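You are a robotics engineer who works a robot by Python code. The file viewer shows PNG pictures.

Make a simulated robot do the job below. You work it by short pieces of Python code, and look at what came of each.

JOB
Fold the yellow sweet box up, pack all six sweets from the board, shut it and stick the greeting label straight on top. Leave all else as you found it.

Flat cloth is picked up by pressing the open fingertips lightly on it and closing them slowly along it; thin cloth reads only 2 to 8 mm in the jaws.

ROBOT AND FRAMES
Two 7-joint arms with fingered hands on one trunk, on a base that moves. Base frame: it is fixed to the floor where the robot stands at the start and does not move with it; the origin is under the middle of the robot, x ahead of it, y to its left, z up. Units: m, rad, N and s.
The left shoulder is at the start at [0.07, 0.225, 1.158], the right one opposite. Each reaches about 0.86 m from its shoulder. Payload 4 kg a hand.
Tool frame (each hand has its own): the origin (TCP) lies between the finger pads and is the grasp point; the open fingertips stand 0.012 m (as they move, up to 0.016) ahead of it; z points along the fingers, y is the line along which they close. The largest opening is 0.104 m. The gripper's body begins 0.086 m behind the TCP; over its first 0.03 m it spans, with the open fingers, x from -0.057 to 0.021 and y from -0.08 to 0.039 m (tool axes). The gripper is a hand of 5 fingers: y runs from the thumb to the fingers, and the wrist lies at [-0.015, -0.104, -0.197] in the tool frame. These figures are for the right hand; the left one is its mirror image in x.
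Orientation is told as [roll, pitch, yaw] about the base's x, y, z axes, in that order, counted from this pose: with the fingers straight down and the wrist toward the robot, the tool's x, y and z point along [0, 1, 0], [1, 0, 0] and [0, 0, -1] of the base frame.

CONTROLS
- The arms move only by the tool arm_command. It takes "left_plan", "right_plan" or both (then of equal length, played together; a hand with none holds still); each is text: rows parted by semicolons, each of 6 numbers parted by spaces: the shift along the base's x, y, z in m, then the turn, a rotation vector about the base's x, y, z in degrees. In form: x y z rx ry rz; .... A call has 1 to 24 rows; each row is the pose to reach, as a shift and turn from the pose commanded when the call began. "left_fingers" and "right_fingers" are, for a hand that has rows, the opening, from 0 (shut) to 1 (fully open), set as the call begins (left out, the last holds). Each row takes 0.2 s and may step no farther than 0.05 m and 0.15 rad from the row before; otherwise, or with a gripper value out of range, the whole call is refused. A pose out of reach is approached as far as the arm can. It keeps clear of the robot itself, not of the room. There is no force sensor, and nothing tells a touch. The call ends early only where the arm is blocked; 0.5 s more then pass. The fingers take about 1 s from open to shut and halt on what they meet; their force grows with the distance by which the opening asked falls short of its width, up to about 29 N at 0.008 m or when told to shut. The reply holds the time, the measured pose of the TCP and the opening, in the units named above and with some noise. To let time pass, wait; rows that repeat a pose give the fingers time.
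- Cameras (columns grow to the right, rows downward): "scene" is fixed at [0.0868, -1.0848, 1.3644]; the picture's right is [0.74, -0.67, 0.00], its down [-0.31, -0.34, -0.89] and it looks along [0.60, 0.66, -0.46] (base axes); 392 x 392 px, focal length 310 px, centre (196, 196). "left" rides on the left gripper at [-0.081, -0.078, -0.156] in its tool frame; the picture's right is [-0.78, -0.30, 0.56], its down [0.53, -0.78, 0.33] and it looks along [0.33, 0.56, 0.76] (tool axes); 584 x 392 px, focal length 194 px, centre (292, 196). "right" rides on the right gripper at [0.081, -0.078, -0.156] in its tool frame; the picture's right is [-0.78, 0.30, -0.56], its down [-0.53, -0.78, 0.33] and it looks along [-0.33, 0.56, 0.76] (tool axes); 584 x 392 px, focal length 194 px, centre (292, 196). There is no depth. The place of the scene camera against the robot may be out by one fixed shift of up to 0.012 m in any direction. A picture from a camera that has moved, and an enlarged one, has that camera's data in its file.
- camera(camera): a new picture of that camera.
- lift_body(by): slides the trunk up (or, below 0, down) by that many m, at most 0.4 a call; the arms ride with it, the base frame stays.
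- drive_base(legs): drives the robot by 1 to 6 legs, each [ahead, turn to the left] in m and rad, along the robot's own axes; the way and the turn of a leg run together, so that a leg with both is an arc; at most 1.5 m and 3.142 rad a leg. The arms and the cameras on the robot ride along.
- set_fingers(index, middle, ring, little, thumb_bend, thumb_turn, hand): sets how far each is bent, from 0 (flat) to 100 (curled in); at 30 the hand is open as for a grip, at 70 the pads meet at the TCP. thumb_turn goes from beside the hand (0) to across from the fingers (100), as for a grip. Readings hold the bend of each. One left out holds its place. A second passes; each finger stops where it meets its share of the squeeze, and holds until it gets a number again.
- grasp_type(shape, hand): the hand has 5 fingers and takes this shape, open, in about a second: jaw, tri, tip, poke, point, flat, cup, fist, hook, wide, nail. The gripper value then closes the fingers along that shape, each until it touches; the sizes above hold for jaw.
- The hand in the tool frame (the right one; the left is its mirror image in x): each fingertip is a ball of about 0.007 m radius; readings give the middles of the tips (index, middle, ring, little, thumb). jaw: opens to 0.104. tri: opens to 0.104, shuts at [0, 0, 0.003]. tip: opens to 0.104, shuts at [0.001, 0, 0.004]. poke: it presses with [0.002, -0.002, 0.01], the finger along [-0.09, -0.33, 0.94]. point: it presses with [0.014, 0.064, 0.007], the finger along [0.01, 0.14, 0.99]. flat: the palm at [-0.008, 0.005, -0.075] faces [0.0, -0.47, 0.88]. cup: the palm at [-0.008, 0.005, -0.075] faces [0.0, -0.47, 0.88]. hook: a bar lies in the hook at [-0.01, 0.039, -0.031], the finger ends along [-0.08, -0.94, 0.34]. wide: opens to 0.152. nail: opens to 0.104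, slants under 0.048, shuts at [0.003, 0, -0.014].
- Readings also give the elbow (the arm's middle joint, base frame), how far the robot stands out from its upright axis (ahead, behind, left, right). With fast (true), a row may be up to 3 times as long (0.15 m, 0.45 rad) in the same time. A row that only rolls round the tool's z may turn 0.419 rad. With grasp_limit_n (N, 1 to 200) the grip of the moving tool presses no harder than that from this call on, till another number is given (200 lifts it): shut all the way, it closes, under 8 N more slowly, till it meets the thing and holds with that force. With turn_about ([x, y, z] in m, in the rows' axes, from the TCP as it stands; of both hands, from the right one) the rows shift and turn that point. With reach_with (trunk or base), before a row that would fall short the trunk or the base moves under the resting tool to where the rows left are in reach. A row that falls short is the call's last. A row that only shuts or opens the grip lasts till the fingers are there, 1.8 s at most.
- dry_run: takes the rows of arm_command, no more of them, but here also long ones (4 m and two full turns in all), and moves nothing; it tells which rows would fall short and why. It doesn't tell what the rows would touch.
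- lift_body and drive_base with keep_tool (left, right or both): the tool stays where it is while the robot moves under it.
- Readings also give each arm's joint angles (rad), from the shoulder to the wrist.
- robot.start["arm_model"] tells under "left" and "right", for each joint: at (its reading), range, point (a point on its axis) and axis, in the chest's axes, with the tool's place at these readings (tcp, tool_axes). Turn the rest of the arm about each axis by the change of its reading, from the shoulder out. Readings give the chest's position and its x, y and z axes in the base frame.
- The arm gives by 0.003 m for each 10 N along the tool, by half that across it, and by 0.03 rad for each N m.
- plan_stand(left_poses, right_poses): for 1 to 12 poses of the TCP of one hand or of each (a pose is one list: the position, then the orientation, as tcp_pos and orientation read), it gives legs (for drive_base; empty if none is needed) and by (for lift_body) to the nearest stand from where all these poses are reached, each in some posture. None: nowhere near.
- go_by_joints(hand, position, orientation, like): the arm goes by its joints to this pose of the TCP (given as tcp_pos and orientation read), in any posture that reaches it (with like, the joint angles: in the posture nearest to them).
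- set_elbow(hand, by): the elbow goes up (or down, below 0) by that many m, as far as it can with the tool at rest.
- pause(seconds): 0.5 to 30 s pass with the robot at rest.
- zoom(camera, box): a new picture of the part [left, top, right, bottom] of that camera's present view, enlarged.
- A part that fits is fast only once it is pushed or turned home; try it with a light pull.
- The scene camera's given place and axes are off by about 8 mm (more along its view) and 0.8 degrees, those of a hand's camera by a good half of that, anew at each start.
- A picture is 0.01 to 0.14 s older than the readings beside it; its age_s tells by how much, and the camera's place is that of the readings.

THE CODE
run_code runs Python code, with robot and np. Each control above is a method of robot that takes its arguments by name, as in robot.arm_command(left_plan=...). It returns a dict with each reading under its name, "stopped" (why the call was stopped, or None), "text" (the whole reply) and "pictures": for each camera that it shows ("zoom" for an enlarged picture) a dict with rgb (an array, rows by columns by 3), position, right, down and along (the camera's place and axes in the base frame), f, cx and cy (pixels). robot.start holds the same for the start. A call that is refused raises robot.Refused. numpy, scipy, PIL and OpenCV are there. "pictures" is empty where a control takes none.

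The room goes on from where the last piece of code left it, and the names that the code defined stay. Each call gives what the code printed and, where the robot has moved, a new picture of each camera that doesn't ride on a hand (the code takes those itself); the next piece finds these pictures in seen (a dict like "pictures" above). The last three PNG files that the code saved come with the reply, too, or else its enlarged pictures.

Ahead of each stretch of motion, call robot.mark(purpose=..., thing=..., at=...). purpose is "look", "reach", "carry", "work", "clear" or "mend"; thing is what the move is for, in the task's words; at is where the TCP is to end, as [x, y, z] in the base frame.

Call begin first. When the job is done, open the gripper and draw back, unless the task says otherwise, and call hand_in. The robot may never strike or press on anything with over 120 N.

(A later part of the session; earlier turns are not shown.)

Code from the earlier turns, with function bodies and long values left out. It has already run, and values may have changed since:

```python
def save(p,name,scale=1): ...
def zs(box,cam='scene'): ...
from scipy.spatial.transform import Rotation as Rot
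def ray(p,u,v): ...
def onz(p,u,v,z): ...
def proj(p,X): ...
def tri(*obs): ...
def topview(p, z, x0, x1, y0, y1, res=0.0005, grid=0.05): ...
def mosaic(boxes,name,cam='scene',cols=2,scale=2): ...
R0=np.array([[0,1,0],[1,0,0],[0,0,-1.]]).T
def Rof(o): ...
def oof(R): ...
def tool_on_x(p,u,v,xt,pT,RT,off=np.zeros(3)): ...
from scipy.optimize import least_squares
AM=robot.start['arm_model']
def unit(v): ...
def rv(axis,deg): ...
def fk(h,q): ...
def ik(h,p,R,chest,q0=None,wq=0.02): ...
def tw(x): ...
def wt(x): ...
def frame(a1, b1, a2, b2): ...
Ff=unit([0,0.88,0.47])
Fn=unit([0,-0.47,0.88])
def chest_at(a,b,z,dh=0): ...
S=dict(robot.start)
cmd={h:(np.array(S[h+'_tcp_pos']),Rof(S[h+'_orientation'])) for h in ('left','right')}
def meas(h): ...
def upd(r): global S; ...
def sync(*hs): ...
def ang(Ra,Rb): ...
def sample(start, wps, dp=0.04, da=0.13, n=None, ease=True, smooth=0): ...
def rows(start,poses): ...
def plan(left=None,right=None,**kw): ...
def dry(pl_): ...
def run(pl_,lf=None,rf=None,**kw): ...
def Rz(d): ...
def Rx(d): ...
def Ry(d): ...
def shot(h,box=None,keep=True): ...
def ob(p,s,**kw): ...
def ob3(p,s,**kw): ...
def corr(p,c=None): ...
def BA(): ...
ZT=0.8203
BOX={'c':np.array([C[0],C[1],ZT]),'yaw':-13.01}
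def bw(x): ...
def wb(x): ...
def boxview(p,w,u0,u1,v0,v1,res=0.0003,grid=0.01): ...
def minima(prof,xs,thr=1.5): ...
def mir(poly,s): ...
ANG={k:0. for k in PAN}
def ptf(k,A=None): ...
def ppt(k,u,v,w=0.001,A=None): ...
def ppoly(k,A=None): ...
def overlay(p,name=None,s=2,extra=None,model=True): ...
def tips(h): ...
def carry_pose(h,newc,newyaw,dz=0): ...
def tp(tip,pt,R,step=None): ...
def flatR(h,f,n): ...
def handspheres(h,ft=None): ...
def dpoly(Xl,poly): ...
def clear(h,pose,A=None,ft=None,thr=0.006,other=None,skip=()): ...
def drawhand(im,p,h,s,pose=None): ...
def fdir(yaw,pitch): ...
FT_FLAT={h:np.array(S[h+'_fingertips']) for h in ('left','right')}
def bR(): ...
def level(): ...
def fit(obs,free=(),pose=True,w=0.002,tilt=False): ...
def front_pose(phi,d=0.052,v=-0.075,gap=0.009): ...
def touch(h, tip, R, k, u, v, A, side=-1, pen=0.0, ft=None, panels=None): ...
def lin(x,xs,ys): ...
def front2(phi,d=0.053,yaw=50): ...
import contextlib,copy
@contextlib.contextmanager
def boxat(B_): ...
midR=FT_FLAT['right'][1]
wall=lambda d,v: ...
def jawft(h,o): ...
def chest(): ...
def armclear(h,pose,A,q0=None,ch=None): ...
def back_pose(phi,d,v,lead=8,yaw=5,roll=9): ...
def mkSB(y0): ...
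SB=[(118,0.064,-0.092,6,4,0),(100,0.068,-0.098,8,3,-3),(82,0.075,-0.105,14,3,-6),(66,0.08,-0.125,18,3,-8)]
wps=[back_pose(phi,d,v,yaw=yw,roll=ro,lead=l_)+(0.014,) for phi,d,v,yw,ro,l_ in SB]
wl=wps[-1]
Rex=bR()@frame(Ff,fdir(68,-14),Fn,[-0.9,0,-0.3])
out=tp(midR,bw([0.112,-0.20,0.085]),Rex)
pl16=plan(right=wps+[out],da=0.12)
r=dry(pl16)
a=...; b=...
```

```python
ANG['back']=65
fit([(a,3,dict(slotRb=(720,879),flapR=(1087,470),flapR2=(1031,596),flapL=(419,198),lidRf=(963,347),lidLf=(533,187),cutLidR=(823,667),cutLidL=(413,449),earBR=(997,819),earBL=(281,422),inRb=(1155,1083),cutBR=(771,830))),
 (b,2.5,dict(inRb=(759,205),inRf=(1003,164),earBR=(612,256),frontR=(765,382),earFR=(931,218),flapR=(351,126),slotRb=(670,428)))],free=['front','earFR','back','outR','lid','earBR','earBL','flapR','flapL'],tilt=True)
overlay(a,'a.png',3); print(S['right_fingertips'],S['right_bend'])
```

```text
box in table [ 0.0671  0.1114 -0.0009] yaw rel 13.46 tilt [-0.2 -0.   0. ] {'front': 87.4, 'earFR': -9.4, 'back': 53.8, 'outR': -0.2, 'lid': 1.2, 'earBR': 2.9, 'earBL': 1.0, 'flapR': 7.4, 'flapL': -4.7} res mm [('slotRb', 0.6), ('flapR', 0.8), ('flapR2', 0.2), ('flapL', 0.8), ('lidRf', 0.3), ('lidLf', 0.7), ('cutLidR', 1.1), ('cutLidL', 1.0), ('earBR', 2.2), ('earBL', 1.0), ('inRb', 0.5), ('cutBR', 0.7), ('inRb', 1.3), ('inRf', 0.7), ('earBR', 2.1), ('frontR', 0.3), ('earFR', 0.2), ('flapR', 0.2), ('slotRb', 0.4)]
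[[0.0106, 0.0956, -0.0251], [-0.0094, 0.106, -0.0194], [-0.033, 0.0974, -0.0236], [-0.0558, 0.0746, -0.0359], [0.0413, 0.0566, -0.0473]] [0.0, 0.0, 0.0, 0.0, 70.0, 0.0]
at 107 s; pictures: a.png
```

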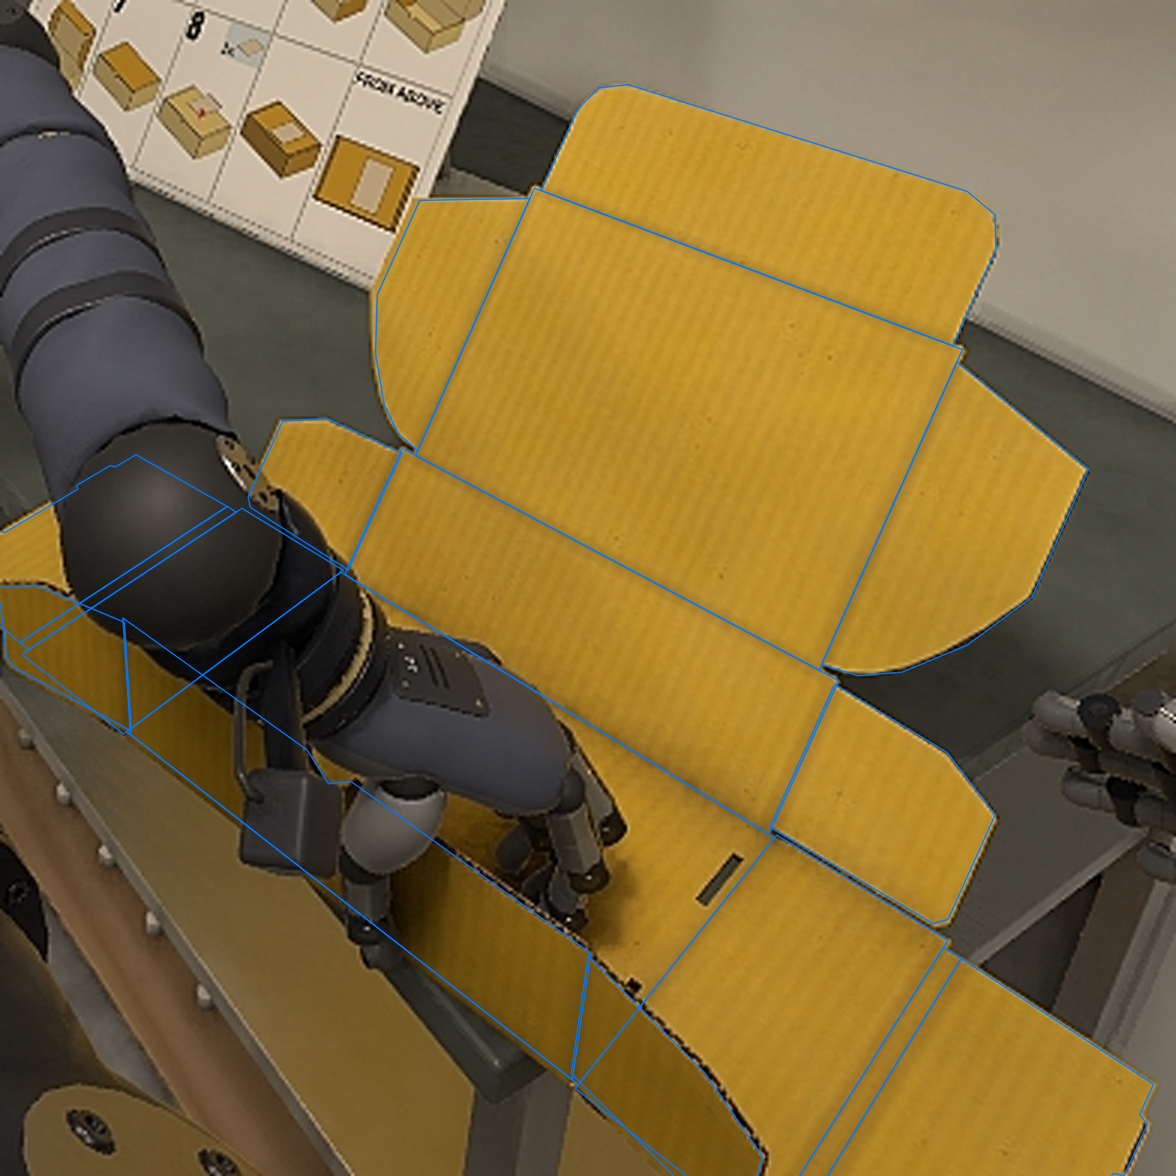

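```python
level(); ANG.update(lid=0,earBR=2,earBL=0,flapR=3,flapL=0,outR=0)
def ik_elbow(h,pose,ew,q0,ch=None):
    cp,cR=ch or chest(); pl_=cR.T@(pose[0]-cp); Rl=cR.T@pose[1]; rg=np.array(AM[h]['range'])
    def f(q):
        a,b,pts=fk(h,q); return np.r_[(a-pl_)*10,Rot.from_matrix(b@Rl.T).as_rotvec()*2,(pts[3][2]+cp[2]-ZT-ew)*0.5]
    s=least_squares(f,np.clip(q0,rg[:,0]+0.03,rg[:,1]-0.03),bounds=(rg[:,0]+0.02,rg[:,1]-0.02)); return s.x
ft0=jawft('left',0.02)
for yw,pit in [(-8,-15),(-18,-15),(-8,-22),(-25,-20)]:
    R=bR()@Rz(yw)@Ry(pit)@R0; p=bw([-0.077,-0.055,0.017])
    print(yw,pit,[ (phi,clear('left',(p,R),dict(ANG,back=phi),ft=ft0,thr=0.004)) for phi in (138,145)])
    for ew in (0.1,0.25,0.35,0.42):
        q=ik_elbow('left',(p,R),ew,S['left_joint angles']); print('    ',ew,[armclear('left',(p,R),dict(ANG,back=phi),q)[3] for phi in (135,)],armclear('left',(p,R),dict(ANG,back=143),q))
```

```text
-8 -15 [(138, 'ind-front -1'), (145, 'ind-front -1, palm-lid -12, cuff-tuck -8')]
     0.1 [(np.float64(-0.041), 'tuck')] (array([ 1.45, -0.05, -1.87,  2.22,  0.57, -1.99,  2.16]), np.float64(0.0), array([0.01, 0.3 , 0.23]), (np.float64(-0.019), 'tuck'))
     0.25 [(np.float64(-0.036), 'tuck')] (array([ 1.5 , -0.07, -1.9 ,  2.22,  0.62, -1.95,  2.22]), np.float64(0.0), array([0.01, 0.3 , 0.25]), (np.float64(-0.013), 'tuck'))
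     0.35 [(np.float64(0.004), 'tuck')] (array([ 1.82, -0.2 , -2.05,  2.22,  0.85, -1.7 ,  2.5 ]), np.float64(0.0), array([0.  , 0.25, 0.35]), (np.float64(0.012), 'tuck'))
     0.42 [(np.float64(0.031), 'tuck')] (array([ 2.09, -0.36, -2.15,  2.22,  0.99, -1.45,  2.69]), np.float64(0.0), array([-0.03,  0.2 ,  0.42]), (np.float64(0.025), 'tuck'))
-18 -15 [(138, 'ind-front -2'), (145, 'ind-front -2, palm-lid -14, cuff-tuck -13')]
     0.1 [(np.float64(-0.01), 'flapL')] (array([ 1.06,  0.11, -1.64,  2.29,  0.16, -1.99,  1.59]), np.float64(0.0), array([-0.04,  0.35,  0.12]), (np.float64(-0.028), 'tuck'))
     0.25 [(np.float64(-0.031), 'tuck')] (array([ 1.5 ,  0.02, -1.91,  2.29,  0.51, -1.83,  2.07]), np.float64(0.0), array([0.01, 0.33, 0.25]), (np.float64(-0.013), 'tuck'))
     0.35 [(np.float64(-0.001), 'tuck')] (array([ 1.82, -0.12, -2.08,  2.29,  0.7 , -1.62,  2.38]), np.float64(0.0), array([0.  , 0.28, 0.35]), (np.float64(0.008), 'tuck'))
     0.42 [(np.float64(0.023), 'tuck')] (array([ 2.08, -0.28, -2.19,  2.29,  0.8 , -1.4 ,  2.61]), np.float64(0.0), array([-0.03,  0.23,  0.42]), (np.float64(0.018), 'tuck'))
-8 -22 [(138, 'ind1-front -1, thumb-TABLE 4'), (145, 'ind1-front -1, palm-lid -5, thumb-TABLE 4')]
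     0.1 [(np.float64(-0.026), 'tuck')] (array([ 1.59, -0.17, -2.02,  2.22,  0.61, -1.99,  2.37]), np.float64(0.0), array([0.01, 0.27, 0.28]), (np.float64(-0.013), 'tuck'))
     0.25 [(np.float64(-0.026), 'tuck')] (array([ 1.59, -0.17, -2.02,  2.22,  0.61, -1.99,  2.37]), np.float64(0.0), array([0.01, 0.27, 0.28]), (np.float64(-0.013), 'tuck'))
     0.35 [(np.float64(0.005), 'tuck')] (array([ 1.84, -0.3 , -2.12,  2.22,  0.81, -1.8 ,  2.61]), np.float64(0.0), array([-0.  ,  0.22,  0.35]), (np.float64(0.013), 'tuck'))
     0.42 [(np.float64(0.024), 'tuck')] (array([ 1.97, -0.38, -2.16,  2.22,  0.9 , -1.68,  2.71]), np.float64(0.0), array([-0.02,  0.2 ,  0.39]), (np.float64(0.022), 'tuck'))
-25 -20 [(138, 'ind-front -3, thumb-TABLE 4'), (145, 'ind-front -3, palm-lid -12, cuff-tuck -4, thumb-TABLE 4')]
     0.1 [(np.float64(0.011), 'flapL')] (array([ 1.  ,  0.19, -1.66,  2.34, -0.01, -1.87,  1.46]), np.float64(0.0), array([-0.05,  0.37,  0.1 ]), (np.float64(-0.01), 'tuck'))
     0.25 [(np.float64(-0.021), 'tuck')] (array([ 1.51,  0.05, -1.99,  2.34,  0.33, -1.78,  2.03]), np.float64(0.0), array([0.01, 0.34, 0.25]), (np.float64(-0.019), 'tuck'))
     0.35 [(np.float64(-0.006), 'tuck')] (array([ 1.83, -0.12, -2.16,  2.34,  0.52, -1.62,  2.38]), np.float64(0.0), array([0.  , 0.28, 0.35]), (np.float64(-0.0), 'tuck'))
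     0.42 [(np.float64(0.022), 'tuck')] (array([ 2.09, -0.31, -2.27,  2.34,  0.62, -1.44,  2.66]), np.float64(0.0), array([-0.03,  0.22,  0.42]), (np.float64(0.015), 'tuck'))
at 107 s; pictures: none, as the robot has not moved
```

```python
RP=bR()@Rz(-7)@Ry(-17)@R0; pP=bw([-0.0775,-0.062,0.0165])
pc=cmd['left']
pl17=plan(left=[(pc[0]+[0,0,0.012],pc[1],0.008),(pP+[0,0,0.008],RP,0.015),(pP,RP,0.008)],da=0.11)
print([clear('left',x,ft=jawft('left',0.25),thr=0.002) for x in pl17['left']]); r=dry(pl17)
if 'fall short' not in r['text']:
    robot.mark(purpose='reach',thing='front wall of the sweet box',at=list(pP))
    run(pl17,lf=0.3)
    run({'left':[cmd['left']]},lf=0.0,grasp_limit_n=28)
    upd(robot.set_elbow(hand='left',by=0.41-wt(S['left_elbow'])[2])); print(wt(S['left_elbow']),S['left_joint angles'],wb(tips('left')))
    a=shot('scene',[160,160,392,392]); overlay(a,'a.png',3); b=shot('left'); overlay(b,'b.png',2.5)
```

```text
['thumb-base -3, thumb-front -9, thumb-TABLE -1', 'thumb-front -8', 'thumb-front -7', 'thumb-front -3', 'thumb-front 2', '', '', '', '']
dry(9 rows): every row is in reach
left fingertips at the last pose, as now bent (base frame): [[0.448, -0.864, 0.84], [0.454, -0.848, 0.842], [0.449, -0.83, 0.844], [0.448, -0.815, 0.856], [0.389, -0.855, 0.823]]
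left T [0.0049 0.0333 0.0156] err mm [-1.2  0.1 -0.9] deg 0.29 w 0.0318 q [ 1.48 -0.11 -1.9   2.2   0.59 -2.01  2.23]
left T [0.0053 0.0334 0.0155] err mm [-0.8  0.3 -1. ] deg 0.19 w 0.0045 q [ 1.48 -0.1  -1.9   2.2   0.59 -2.    2.23]
[-0.0139  0.2118  0.3835] [1.963, -0.333, -2.107, 2.196, 0.944, -1.614, 2.642] [[-0.0688 -0.0704  0.0164]
 [-0.068  -0.0509  0.0154]
 [-0.0677 -0.0366  0.0186]
 [-0.0703 -0.0207  0.0297]
 [-0.0806 -0.0622  0.0143]]
at 113 s; pictures: scene, a.png, b.png
```

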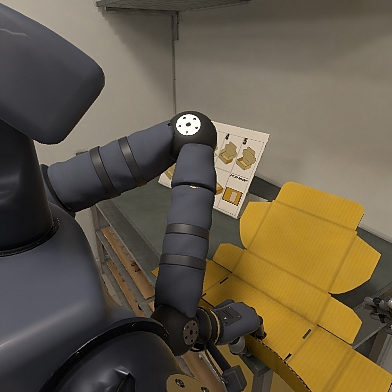

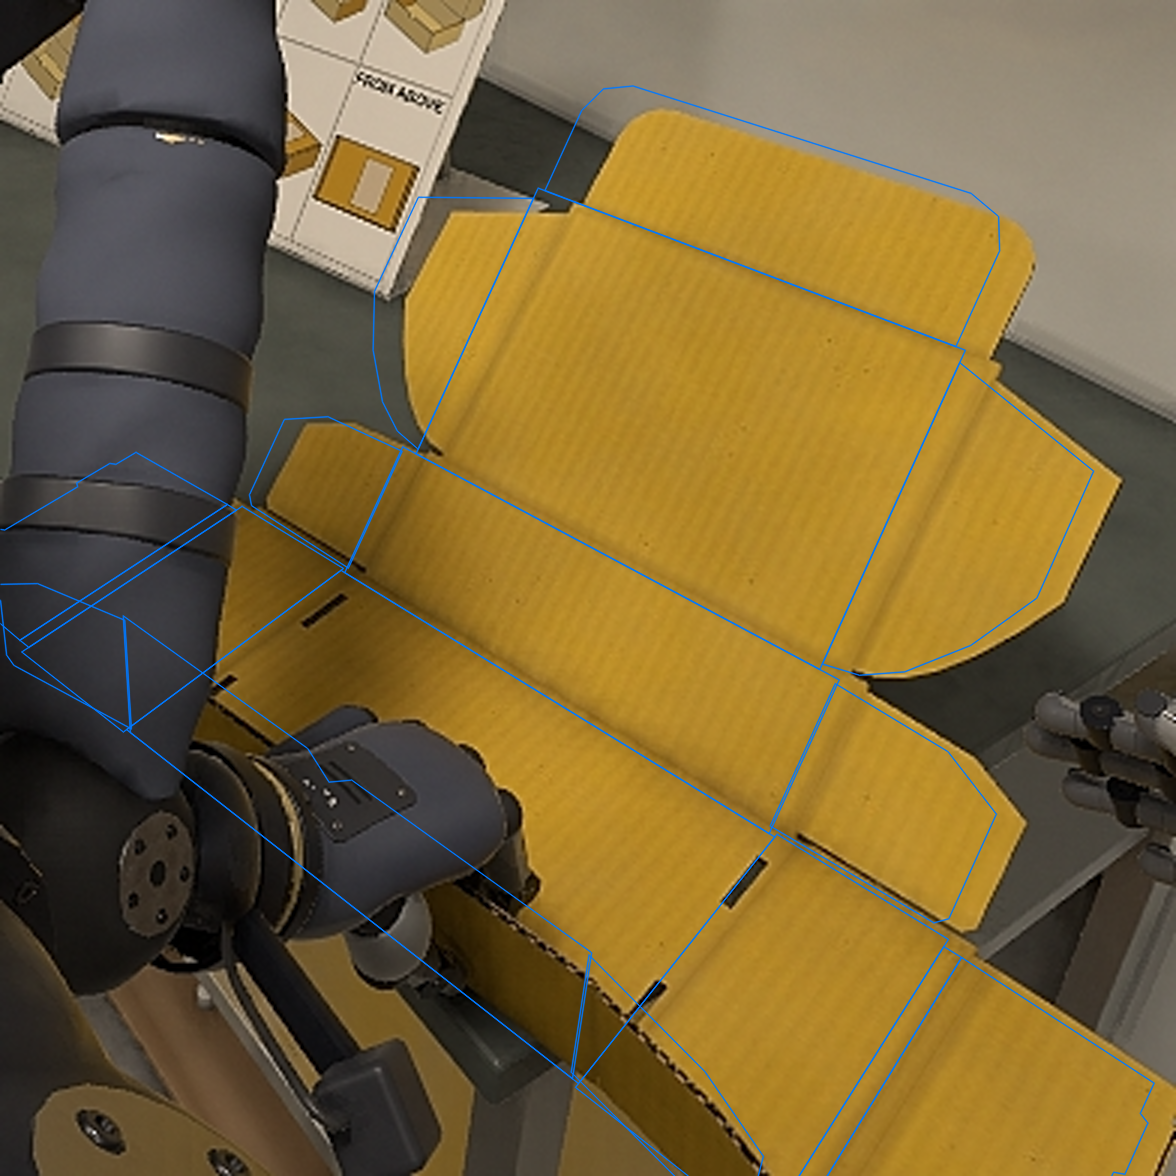

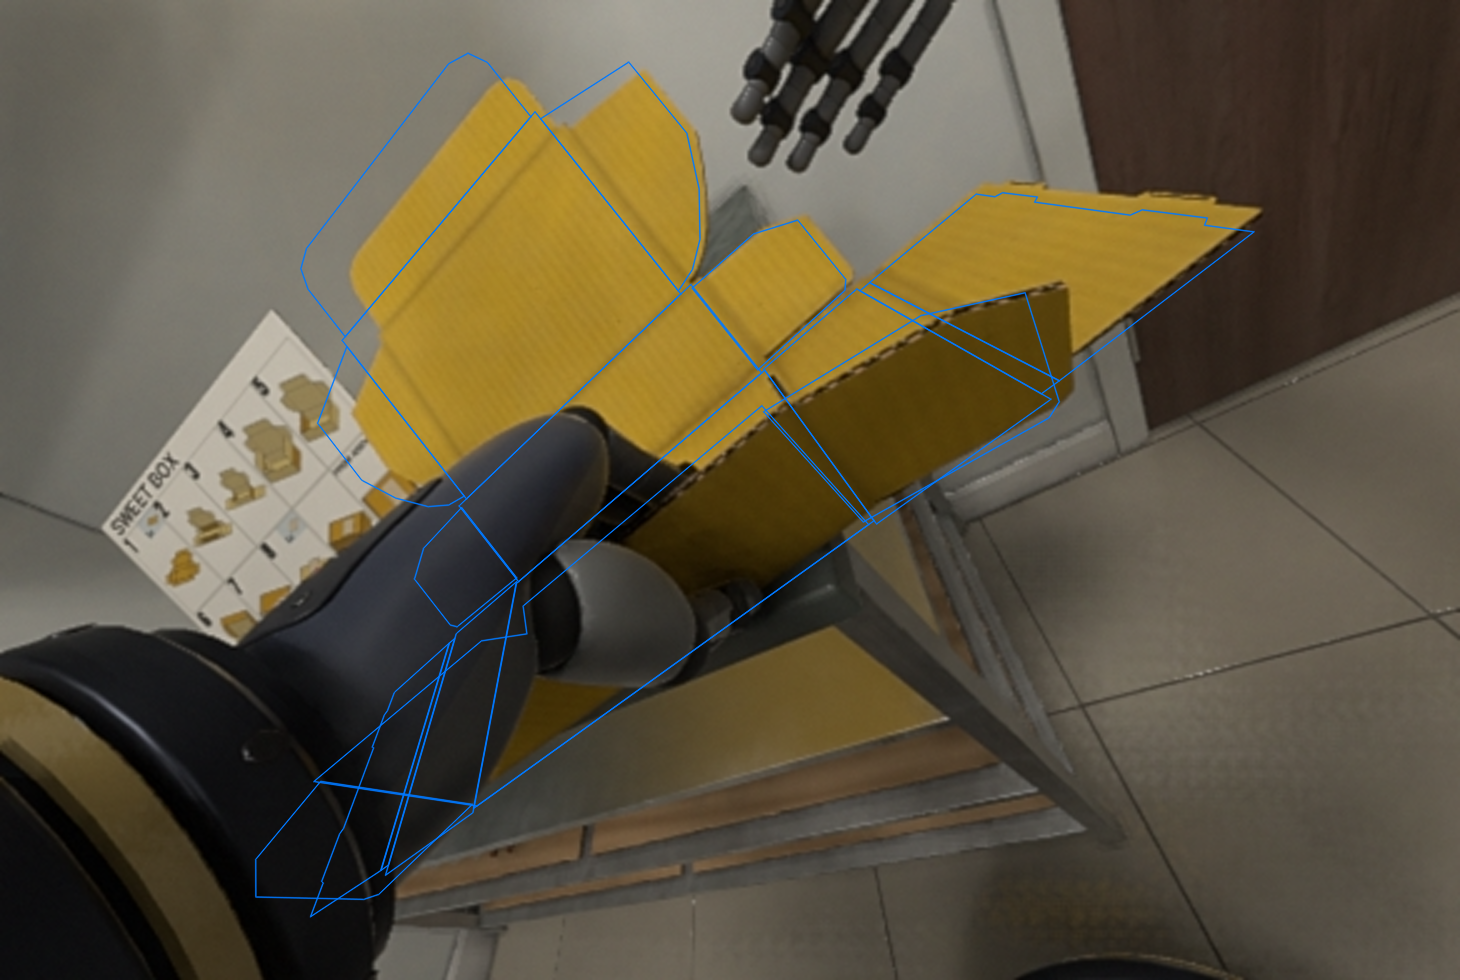

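```python
fit([(a,3,dict(slotRb=(744,883),slotLb=(324,611),flapR=(1122,482),flapR2=(1066,603),flapL=(452,212),lidRf=(1000,364),lidLf=(574,203),cutLidR=(852,671),cutLidL=(443,455),earBR=(1027,823),earBL=(308,425),cutBR=(798,836),cutBL=(365,570),frontR=(597,985))),
 (b,2.5,dict(inRb=(982,184),inRf=(1263,210),earBR=(806,214),frontR=(771,412),earFR=(1063,283),flapR=(643,69),cutFR=(880,503)))],free=['front','earFR','back','outR','lid'],tilt=True)
print(wb(tips('left')))
Bfit=copy.deepcopy(BOX); level()
def back_pose2(phi,d,v,lead,yaw,roll):
    c,s=np.cos(np.radians(phi)),np.sin(np.radians(phi)); c2,s2=np.cos(np.radians(phi-roll)),np.sin(np.radians(phi-roll))
    rad=np.array([c,0,s]); nin=np.array([-s,0,c])
    f=unit(np.array([0,1,0])+rad*np.tan(np.radians(yaw))+nin*np.tan(np.radians(lead)))
    R=bR()@frame(Ff,f,Fn,[-s2,0,c2])
    return touch('right',midR,R,'back',0.076+d,v,dict(ANG,back=phi),ft=FT_FLAT['right'],panels=['back','lid','earBR','flapR'])
for phi,d,v,cands in [(54,0.085,-0.085,[(0,20),(-5,20),(-5,28),(0,0),(-5,-15)]),(70,0.075,-0.07,[(0,15),(-5,15),(-5,25),(0,0),(0,-15)]),(90,0.066,-0.06,[(0,10),(-4,10),(0,-10)]),(110,0.06,-0.06,[(3,0),(5,-8)]),(130,0.058,-0.06,[(8,-8)]),(152,0.058,-0.06,[(12,-8)])]:
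    for ld,yw in cands:
        ps=back_pose2(phi,d,v,ld,yw,4); A_=dict(ANG,back=phi); print(phi,ld,yw,clear('right',ps,A_,ft=FT_FLAT['right'],thr=0.005),armclear('right',ps,A_))
```

```text
box in table [ 0.0747  0.1054 -0.0003] yaw rel 12.95 tilt [-0.3  0.6  0. ] {'front': 74.6, 'earFR': -8.3, 'back': 47.8, 'outR': -0.7, 'lid': 2.3} res mm [('slotRb', 0.8), ('slotLb', 0.9), ('flapR', 0.5), ('flapR2', 1.0), ('flapL', 1.2), ('lidRf', 1.6), ('lidLf', 1.2), ('cutLidR', 1.7), ('cutLidL', 1.3), ('earBR', 2.0), ('earBL', 0.7), ('cutBR', 1.0), ('cutBL', 1.7), ('frontR', 1.5), ('inRb', 1.9), ('inRf', 0.3), ('earBR', 1.2), ('frontR', 5.4), ('earFR', 0.1), ('flapR', 3.6), ('cutFR', 0.9)]
[[-0.0744 -0.0635  0.0155]
 [-0.0738 -0.0441  0.0146]
 [-0.0736 -0.0298  0.0179]
 [-0.0765 -0.014   0.0291]
 [-0.0863 -0.0554  0.0134]]
54 0 20 lit-back -0, ind-lid 4, lit-earBR 4, ind-flapR 4, lit1-TABLE -2 (array([ 0.75,  0.35, -0.58,  0.6 ,  2.71, -1.95,  0.41]), np.float64(0.0), array([-0.02, -0.22,  0.06]), (np.float64(0.002), 'inR'))
54 -5 20 lit-back 0, lit-earBR 4, cuff-inR -4, lit1-TABLE -1 (array([ 0.68,  0.44, -0.61,  0.79,  2.75, -1.78,  0.42]), np.float64(0.0), array([-0.03, -0.25,  0.05]), (np.float64(0.016), 'inR'))
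54 -5 28 lit-back 0, thumb1-earBR 5, palm-outR 2, palm-topR 5, cuff-inR -6, lit1-TABLE -6 (array([ 0.6 ,  0.41, -0.57,  0.83,  2.82, -1.74,  0.35]), np.float64(0.0), array([-0.05, -0.25,  0.03]), (np.float64(0.007), 'inR'))
54 0 0 lit-back 1, ind-lid 4, lit-earBR 0 (array([ 1.02,  0.43, -1.07,  0.52,  2.84, -1.99,  0.44]), np.float64(0.005), array([ 0.03, -0.24,  0.13]), (np.float64(0.054), 'inR'))
54 -5 -15 lit-earBR 0 (array([ 1.21,  0.44, -1.36,  0.5 ,  2.84, -1.99,  0.47]), np.float64(0.003), array([ 0.05, -0.23,  0.17]), (np.float64(0.102), 'inR'))
70 0 15 lit-back -0, ind-lid 4, lit1-TABLE 2 (array([ 0.87,  0.42, -0.92,  0.62,  2.82, -1.99,  0.08]), np.float64(0.0), array([ 0.  , -0.23,  0.09]), (np.float64(0.014), 'inR'))
70 -5 15 lit-back 0, cuff-inR -1, lit1-TABLE 3 (array([ 0.73,  0.44, -0.64,  0.81,  2.64, -1.86,  0.2 ]), np.float64(0.0), array([-0.02, -0.25,  0.06]), (np.float64(0.018), 'inR'))
70 -5 25 lit-back 0, thumb1-earBR 0, palm-outR 3, cuff-inR -5, lit1-TABLE -7 (array([ 0.67,  0.37, -0.58,  0.75,  2.7 , -1.9 ,  0.12]), np.float64(0.0), array([-0.03, -0.23,  0.04]), (np.float64(-0.007), 'inR'))
70 0 0 lit-back 0, ind-lid 4, lit-earBR 4 (array([ 0.94,  0.44, -0.84,  0.68,  2.58, -1.99,  0.25]), np.float64(0.0), array([ 0.02, -0.24,  0.11]), (np.float64(0.049), 'inR'))
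70 0 -15 lit-back 0, ind-lid 4, lit-earBR 0 (array([ 1.09,  0.47, -0.99,  0.71,  2.51, -1.99,  0.34]), np.float64(0.0), array([ 0.04, -0.24,  0.15]), (np.float64(0.096), 'inR'))
90 0 10 lit-back -0, ind-lid 3 (array([ 0.84,  0.44, -0.76,  0.78,  2.51, -1.99, -0.14]), np.float64(0.0), array([-0.  , -0.24,  0.08]), (np.float64(0.023), 'inR'))
90 -4 10 lit-back -0, ind-lid 5, thumb1-earBR 3 (array([ 0.76,  0.47, -0.68,  0.89,  2.49, -1.9 , -0.09]), np.float64(0.0), array([-0.02, -0.26,  0.07]), (np.float64(0.024), 'inR'))
90 0 -10 lit-back -0, ind-lid 3, lit-earBR 5 (array([ 0.9 ,  0.57, -0.78,  1.05,  2.35, -1.84,  0.12]), np.float64(0.0), array([-0.  , -0.28,  0.11]), (np.float64(0.086), 'inR'))
110 3 0 lit-back 0, ind-lid 2 (array([ 0.83,  0.56, -0.74,  1.06,  2.29, -1.88, -0.3 ]), np.float64(0.0), array([-0.01, -0.28,  0.1 ]), (np.float64(0.065), 'inR'))
110 5 -8 lit-back -0, ind-lid 1 (array([ 0.86,  0.61, -0.77,  1.18,  2.24, -1.83, -0.18]), np.float64(0.0), array([-0.01, -0.3 ,  0.11]), (np.float64(0.091), 'inR'))
130 8 -8 lit-back 0, ind-lid 0 (array([ 0.8 ,  0.7 , -0.74,  1.38,  2.12, -1.71, -0.42]), np.float64(0.0), array([-0.03, -0.32,  0.11]), (np.float64(0.103), 'inR'))
152 12 -8 ring-back 1, ind-lid 0 (array([ 0.71,  0.8 , -0.7 ,  1.6 ,  1.96, -1.54, -0.66]), np.float64(0.0), array([-0.06, -0.35,  0.11]), (np.float64(0.112), 'inR'))
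at 113 s; pictures: none, as the robot has not moved
```

```python
ANG.update(back=49,lid=1)
for ld0 in (-6,-10,-14):
    SB=[(49,0.088,-0.095,ld0,-12,2),(62,0.078,-0.078,ld0+2,-12,2),(76,0.07,-0.065,ld0+5,-12,2),(90,0.064,-0.058,0,-12,3),(110,0.06,-0.058,5,-10,3),(130,0.058,-0.058,9,-8,4),(150,0.058,-0.058,12,-8,4)]
    W=[back_pose2(*s)+(0.011,) for s in SB]
    n49=bR()@np.array([np.sin(np.radians(49)),0,-np.cos(np.radians(49))])
    pre=(W[0][0]+bR()@[0,-0.10,0]+n49*0.014,W[0][1]); pre2=(W[0][0]+bR()@[0,-0.02,0]+n49*0.012,W[0][1],0.03)
    pa=plan(right=[pre,pre2]+W[:4],da=0.12); r=dry(pa)
    if 'fall short' not in r['text']: break
print([clear('right',x,ft=FT_FLAT['right'],thr=0.006) for x in pa['right'][:10]])
print([(s[0],clear('right',w_[:2],dict(ANG,back=s[0]),ft=FT_FLAT['right'],thr=0.004)) for s,w_ in zip(SB,W)])
```

```text
dry(25 rows): right hand would fall short: row 6, 7, 8, 9, 10, 11, 12, 13, 14, 15 (row 6: joint 6 at its end (1 is at the shoulder); short by 0.007 m and 0.087 rad; another posture of the arm reaches the last pose; with reach_with the robot looks for a place from which the rows are in reach)
right fingertips at the last pose, as now bent (base frame): [[0.596, -0.857, 0.908], [0.595, -0.85, 0.885], [0.594, -0.865, 0.865], [0.595, -0.893, 0.848], [0.601, -0.895, 0.947]]
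dry(24 rows): right hand would fall short: row 7, 8, 9, 10, 11, 12, 13 (row 7: joint 5, 6 at its end (1 is at the shoulder); short by 0.012 m and 0.122 rad; another posture of the arm reaches the last pose; with reach_with the robot looks for a place from which the rows are in reach)
right fingertips at the last pose, as now bent (base frame): [[0.596, -0.857, 0.908], [0.595, -0.85, 0.885], [0.594, -0.865, 0.865], [0.595, -0.893, 0.848], [0.601, -0.895, 0.947]]
dry(24 rows): right hand would fall short: row 7, 8, 9, 10, 11, 12 (row 7: joint 5, 6 at its end (1 is at the shoulder); short by 0.003 m and 0.035 rad; another posture of the arm reaches the last pose; with reach_with the robot looks for a place from which the rows are in reach)
right fingertips at the last pose, as now bent (base frame): [[0.596, -0.857, 0.908], [0.595, -0.85, 0.885], [0.594, -0.865, 0.865], [0.595, -0.893, 0.848], [0.601, -0.895, 0.947]]
['', '', '', '', '', '', '', '', '', '']
[(49, 'lit-earBR 2, thumb-flapR 0'), (62, 'thumb-flapR 0'), (76, 'lit-back 4, thumb1-flapR 0'), (90, 'lit-back 0, ind-lid 2'), (110, 'lit-back 0, ind-lid 0'), (130, 'lit-back 1, ind-lid 0'), (150, 'ring-back 1, ind-lid 0')]
at 113 s; pictures: scene
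```

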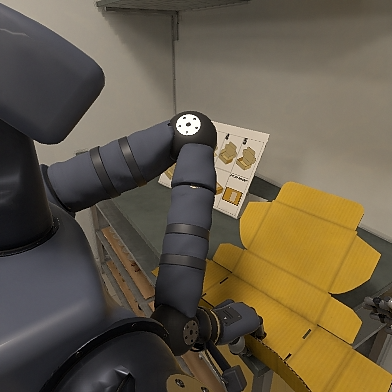

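```python
def back_free(phi,d,v,lead,yaw,roll,gap):
    R=back_pose2(phi,d,-0.08,lead,yaw,roll)[1]; c,s=np.cos(np.radians(phi)),np.sin(np.radians(phi))
    return tp(midR,bw([0.076+d*c+gap*s,v,0.001+d*s-gap*c]),R)
best=None
for y0,l0 in [(12,-8),(20,-10),(25,-14),(15,-16)]:
    pre=back_free(49,0.082,-0.192,l0,y0,0,0.028); pre2=back_free(49,0.084,-0.135,l0,y0-2,0,0.024)+(0.025,)
    SB=[(56,0.084,-0.105,l0+2,y0-8,0),(66,0.078,-0.085,l0+5,y0-14,1),(78,0.07,-0.068,-3,-5,2),(90,0.064,-0.058,0,-10,3),(110,0.06,-0.058,5,-10,3),(130,0.058,-0.058,9,-8,4),(150,0.058,-0.058,12,-8,4)]
    W=[back_pose2(*s)+(0.012,) for s in SB]
    pa=plan(right=[pre,pre2]+W[:4],da=0.13); r=dry(pa)
    print([clear('right',x,ft=FT_FLAT['right'],thr=0.005) for x in pa['right'][:10]])
    print([(s[0],clear('right',w_[:2],dict(ANG,back=s[0]),ft=FT_FLAT['right'],thr=0.004),armclear('right',w_[:2],dict(ANG,back=s[0]))[3]) for s,w_ in zip(SB[:4],W)])
    if 'fall short' not in r['text']: break
```

```text
dry(22 rows): right hand would fall short: row 7, 8, 9, 10, 11 (row 7: joint 5, 6 at its end (1 is at the shoulder); short by 0.003 m and 0.035 rad; another posture of the arm reaches the last pose; with reach_with the robot looks for a place from which the rows are in reach)
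right fingertips at the last pose, as now bent (base frame): [[0.596, -0.858, 0.908], [0.595, -0.851, 0.885], [0.594, -0.864, 0.864], [0.595, -0.892, 0.847], [0.601, -0.898, 0.945]]
['', '', '', '', '', '', '', '', '', '']
[(56, 'lit-earBR 0, ind-flapR 1', (np.float64(0.063), 'inR')), (66, 'lit-back 2, ind-lid 1, lit-earBR 0, ind-flapR 3', (np.float64(0.065), 'inR')), (78, 'lit-back -0, ind-lid 2, lit-earBR 3', (np.float64(0.07), 'inR')), (90, 'lit-back -0, ind-lid 2', (np.float64(0.084), 'inR'))]
dry(21 rows): every row is in reach
right fingertips at the last pose, as now bent (base frame): [[0.596, -0.858, 0.908], [0.595, -0.851, 0.885], [0.594, -0.864, 0.864], [0.595, -0.892, 0.847], [0.601, -0.898, 0.945]]
['', '', '', '', '', '', '', '', '', '']
[(56, 'lit-earBR 0, ind-flapR 2', (np.float64(0.053), 'inR')), (66, 'lit-back 0, ind-lid 2, lit-earBR 0, ind-flapR 3', (np.float64(0.049), 'inR')), (78, 'lit-back -0, ind-lid 2, lit-earBR 3', (np.float64(0.07), 'inR')), (90, 'lit-back -0, ind-lid 2', (np.float64(0.084), 'inR'))]
at 113 s; pictures: scene
```

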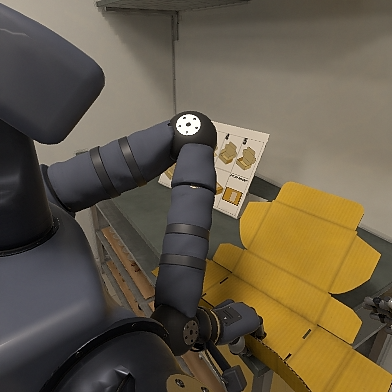

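```python
pa=plan(right=[pre,pre2]+W[:6],da=0.14); print(len(pa['right'])); r=dry(pa)
if 'fall short' not in r['text']:
    robot.mark(purpose='work',thing='back wall of the sweet box',at=list(W[5][0]))
    run(pa); ANG.update(back=120,lid=0,front=88)
    print(wb(tips('left')),wb(tips('right')))
    a=shot('scene',[160,160,392,392]); overlay(a,'a.png',3,tips('right')); b=shot('left'); overlay(b,'b.png',2.5,tips('right')); c=shot('right'); overlay(c,'c.png',2.5)
```

```text
26
dry(26 rows): every row is in reach
right fingertips at the last pose, as now bent (base frame): [[0.539, -0.861, 0.891], [0.551, -0.853, 0.872], [0.565, -0.865, 0.855], [0.58, -0.891, 0.843], [0.526, -0.902, 0.925]]
right T [ 0.0974 -0.0414  0.0391] err mm [ 1.2  0.3 -1. ] deg 0.39 w 0.0 q [ 0.75  0.63 -0.62  1.37  2.03 -1.79 -0.38]
[[-0.0747 -0.063   0.0157]
 [-0.0734 -0.0454  0.015 ]
 [-0.0756 -0.0283  0.0186]
 [-0.0762 -0.0134  0.0296]
 [-0.0859 -0.056   0.0128]] [[ 0.0361 -0.0645  0.0725]
 [ 0.0489 -0.0582  0.0514]
 [ 0.0616 -0.0706  0.0354]
 [ 0.0748 -0.0996  0.0219]
 [ 0.0208 -0.1045  0.1043]]
at 119 s; pictures: scene, a.png, b.png, c.png
```

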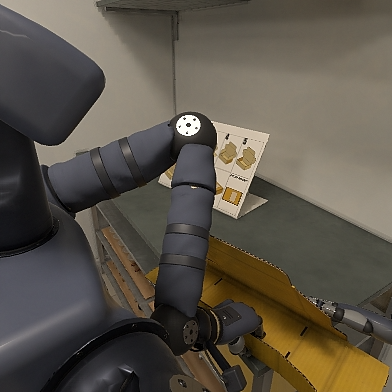

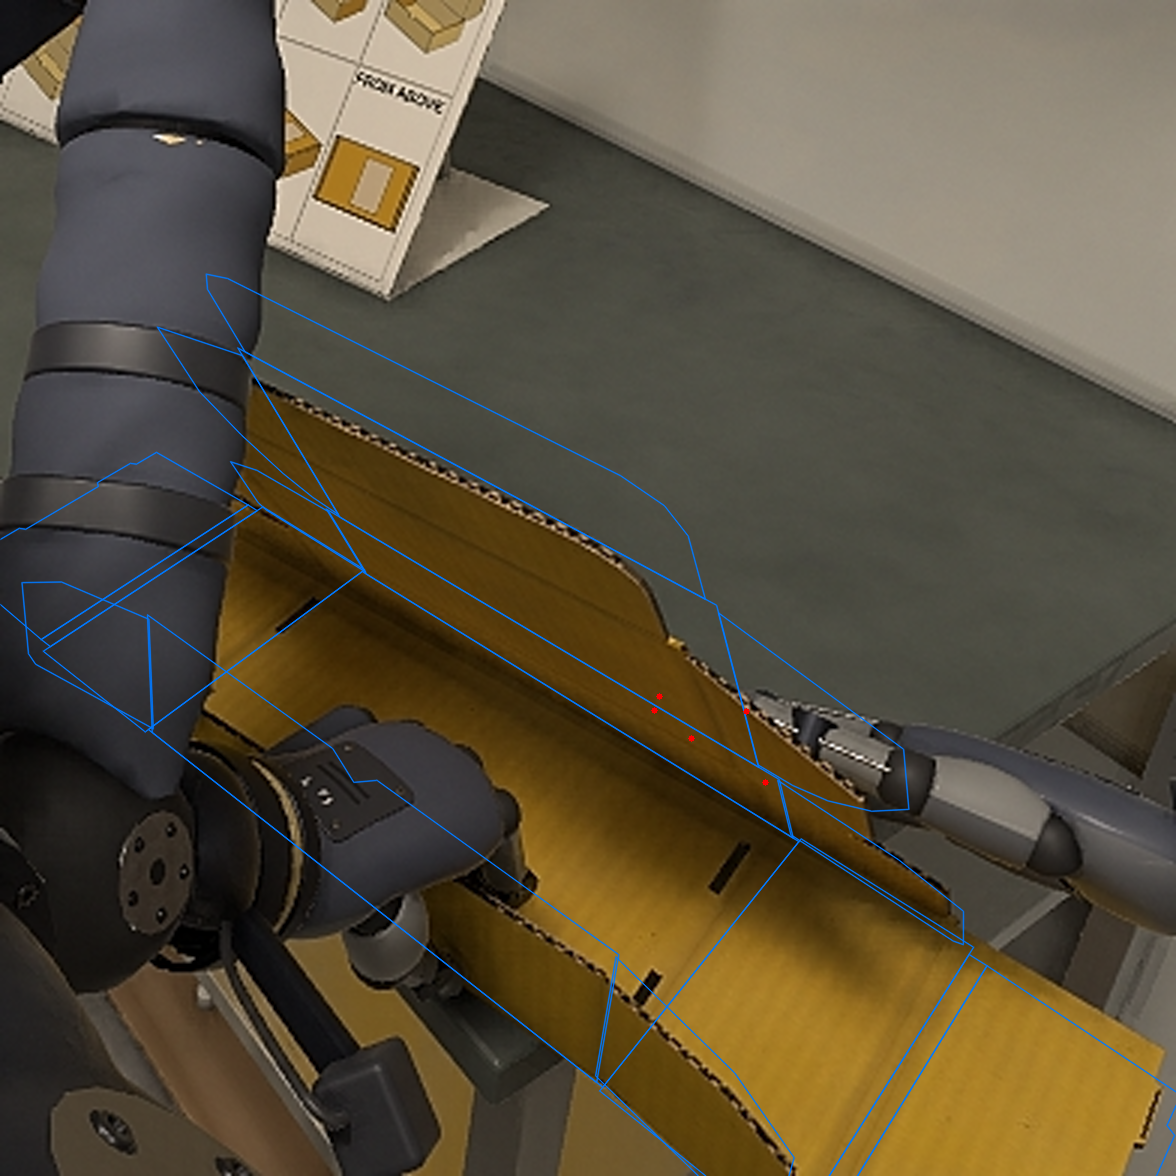

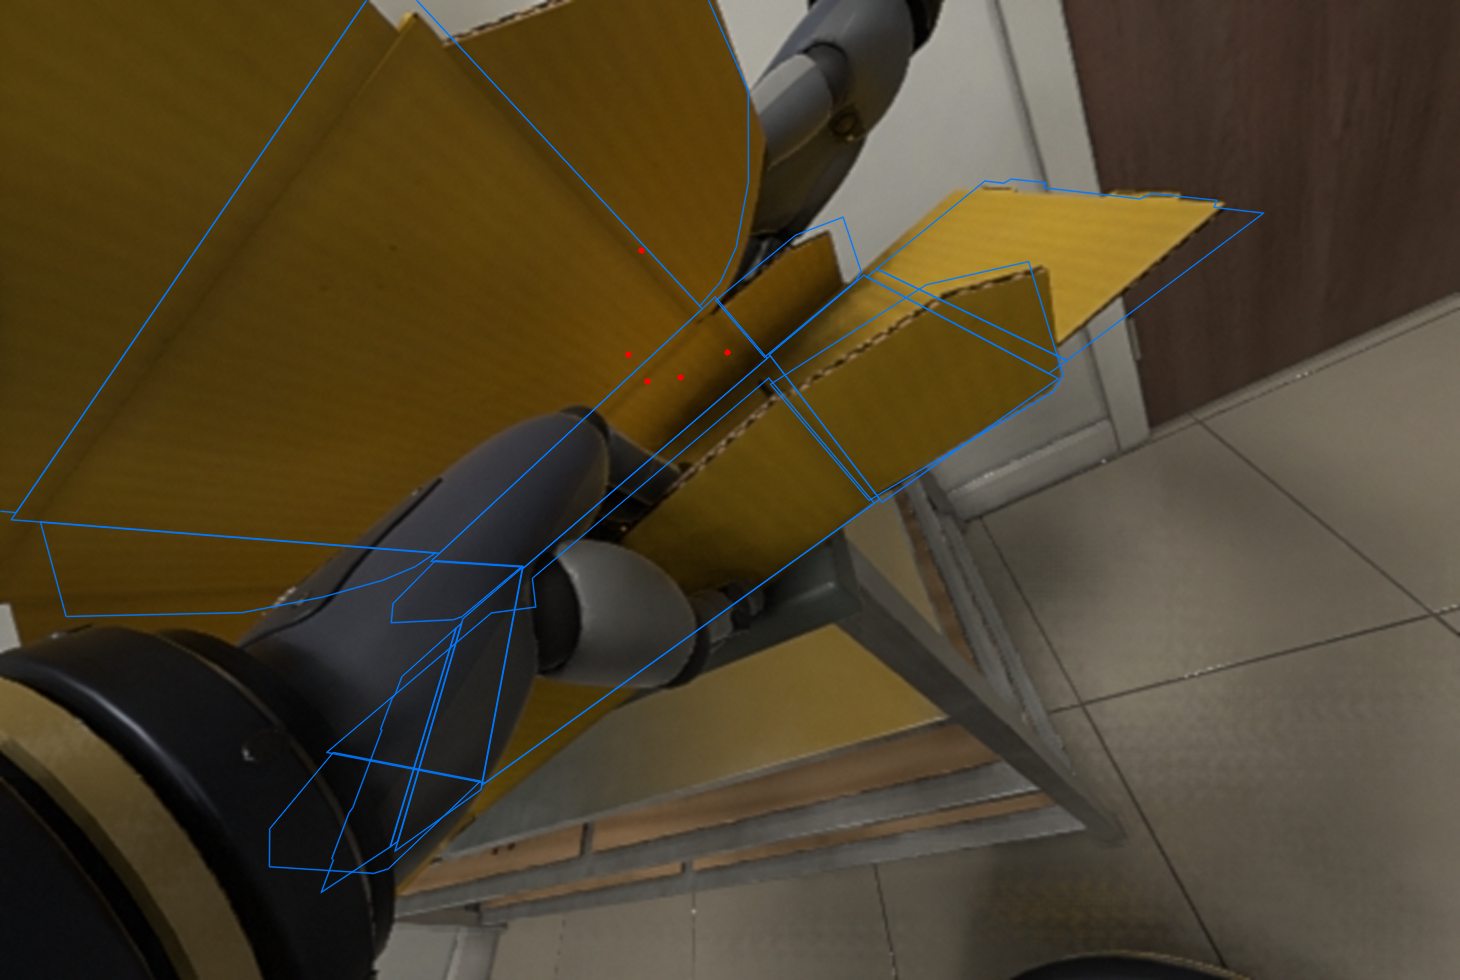

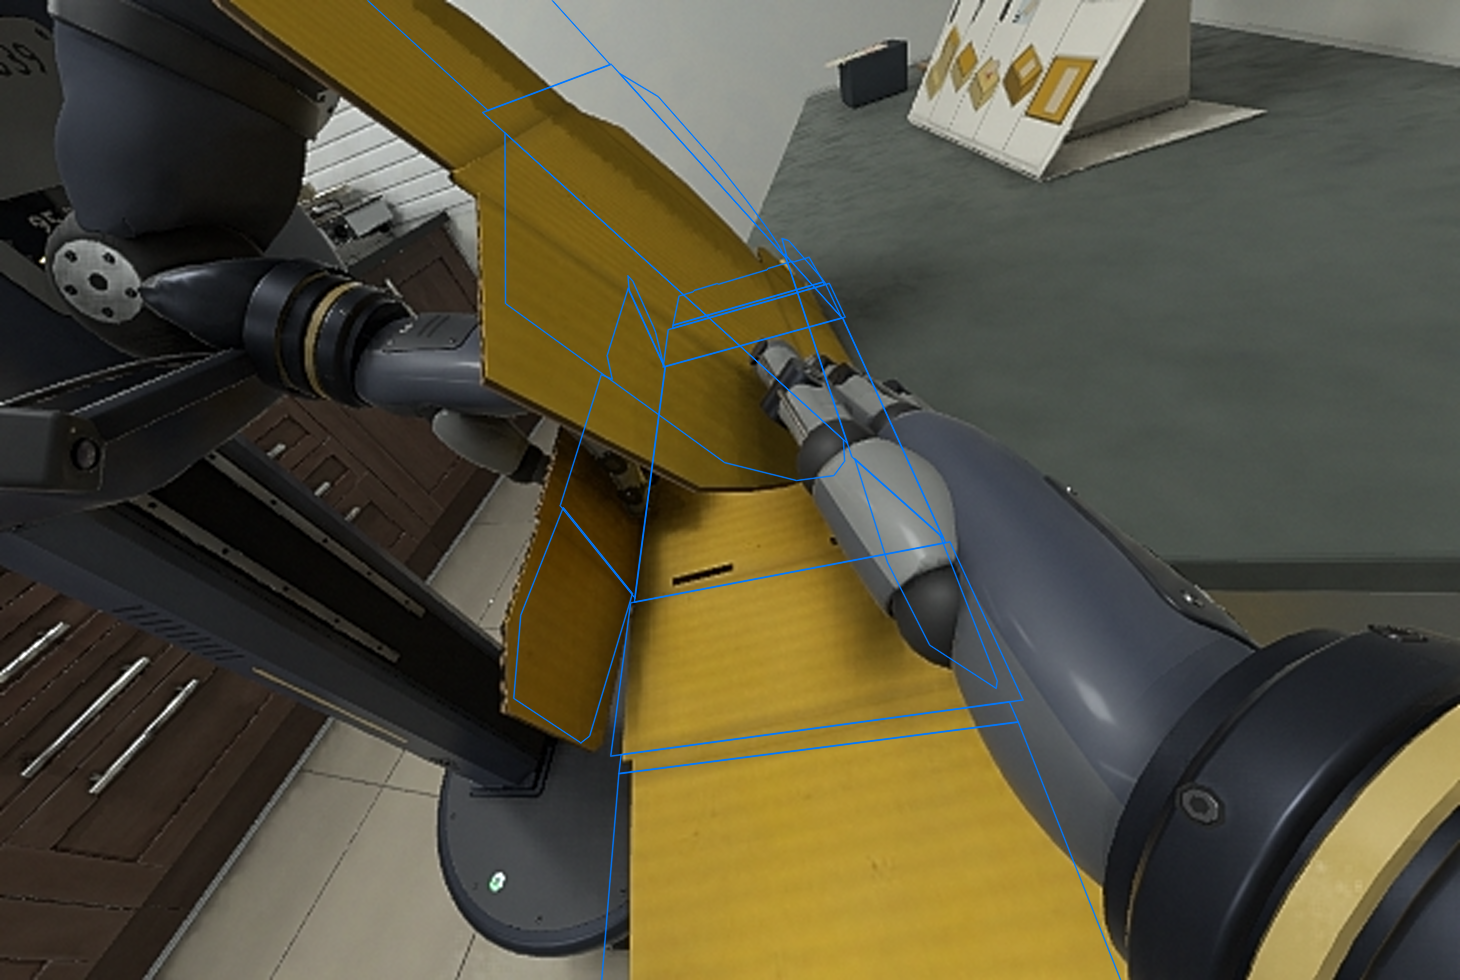

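```python
ANG.update(back=127,front=80)
fit([(a,3,dict(slotRb=(729,868),slotRf=(648,988),slotLb=(296,615),lidRf=(675,640),frontR=(619,993),inRb=(1163,1049))),
 (b,2.5,dict(inRb=(954,191),inRf=(1224,204),earBR=(829,232),frontR=(770,402),earFR=(1046,267),lidRf=(414,14),cutFR=(876,498))),(c,2.5,dict(slotRf=(702,575),flapR=(485,381),flapR2=(697,489),lidRf=(452,178),outRf=(624,759),earFR=(507,711)))],free=['front','earFR','back','outR','lid','flapR'],tilt=True)
level()
W2=[back_pose2(*s)+(0.008,) for s in [(140,0.058,-0.064,10,-8,4),(153,0.058,-0.064,13,-8,4)]]
for s,w_ in zip((140,153),W2): print(clear('right',w_[:2],dict(ANG,back=s,lid=0),ft=FT_FLAT['right'],thr=0.006),'|',clear('left',meas('left'),dict(ANG,back=s,lid=0),skip=('front',)))
pa=plan(right=W2,da=0.1); r=dry(pa)
if 'fall short' not in r['text']:
    robot.mark(purpose='work',thing='back wall of the sweet box',at=list(W2[-1][0]))
    run(pa); ANG.update(back=148,lid=-5)
    print(wb(tips('left')),wb(tips('right')))
    a=shot('scene',[160,160,392,392]); overlay(a,'a.png',3,tips('right')); c=shot('right'); overlay(c,'c.png',2.5)
```

```text
box in table [ 0.0679  0.1082 -0.0002] yaw rel 17.07 tilt [-0.4  0.2  0. ] {'front': 73.8, 'earFR': -7.7, 'back': 124.4, 'outR': -1.2, 'lid': 1.3, 'flapR': 10.5} res mm [('slotRb', 0.6), ('slotRf', 6.3), ('slotLb', 1.4), ('lidRf', 4.0), ('frontR', 6.4), ('inRb', 0.6), ('inRb', 0.4), ('inRf', 0.9), ('earBR', 0.4), ('frontR', 5.8), ('earFR', 0.6), ('lidRf', 2.1), ('cutFR', 0.7), ('slotRf', 1.3), ('flapR', 0.4), ('flapR2', 0.3), ('lidRf', 0.9), ('outRf', 1.3), ('earFR', 0.5)]
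lit-back 1, ind-lid -0, lit-earBR 4 | mid-base 6, thumb-TABLE 5
ring-back 1, ind-lid -0, lit-earBR 5 | mid-base 6, lit1-lid -10, cuff-tuck -36, thumb-TABLE 5
dry(6 rows): every row is in reach
right fingertips at the last pose, as now bent (base frame): [[0.513, -0.862, 0.869], [0.532, -0.853, 0.856], [0.552, -0.864, 0.847], [0.573, -0.888, 0.841], [0.493, -0.905, 0.897]]
right T [ 0.101  -0.0478  0.0124] err mm [4.2 0.  4.5] deg 1.52 w 0.0 q [ 0.69  0.69 -0.57  1.54  1.87 -1.69 -0.68]
[[-0.0745 -0.0603  0.0152]
 [-0.0719 -0.0429  0.0145]
 [-0.0729 -0.0257  0.018 ]
 [-0.0725 -0.0107  0.0291]
 [-0.0859 -0.0531  0.012 ]] [[ 0.0165 -0.0713  0.06  ]
 [ 0.0357 -0.0652  0.0441]
 [ 0.0526 -0.0783  0.0326]
 [ 0.0705 -0.1079  0.0273]
 [-0.011  -0.1118  0.0827]]
at 123 s; pictures: scene, a.png, c.png
```

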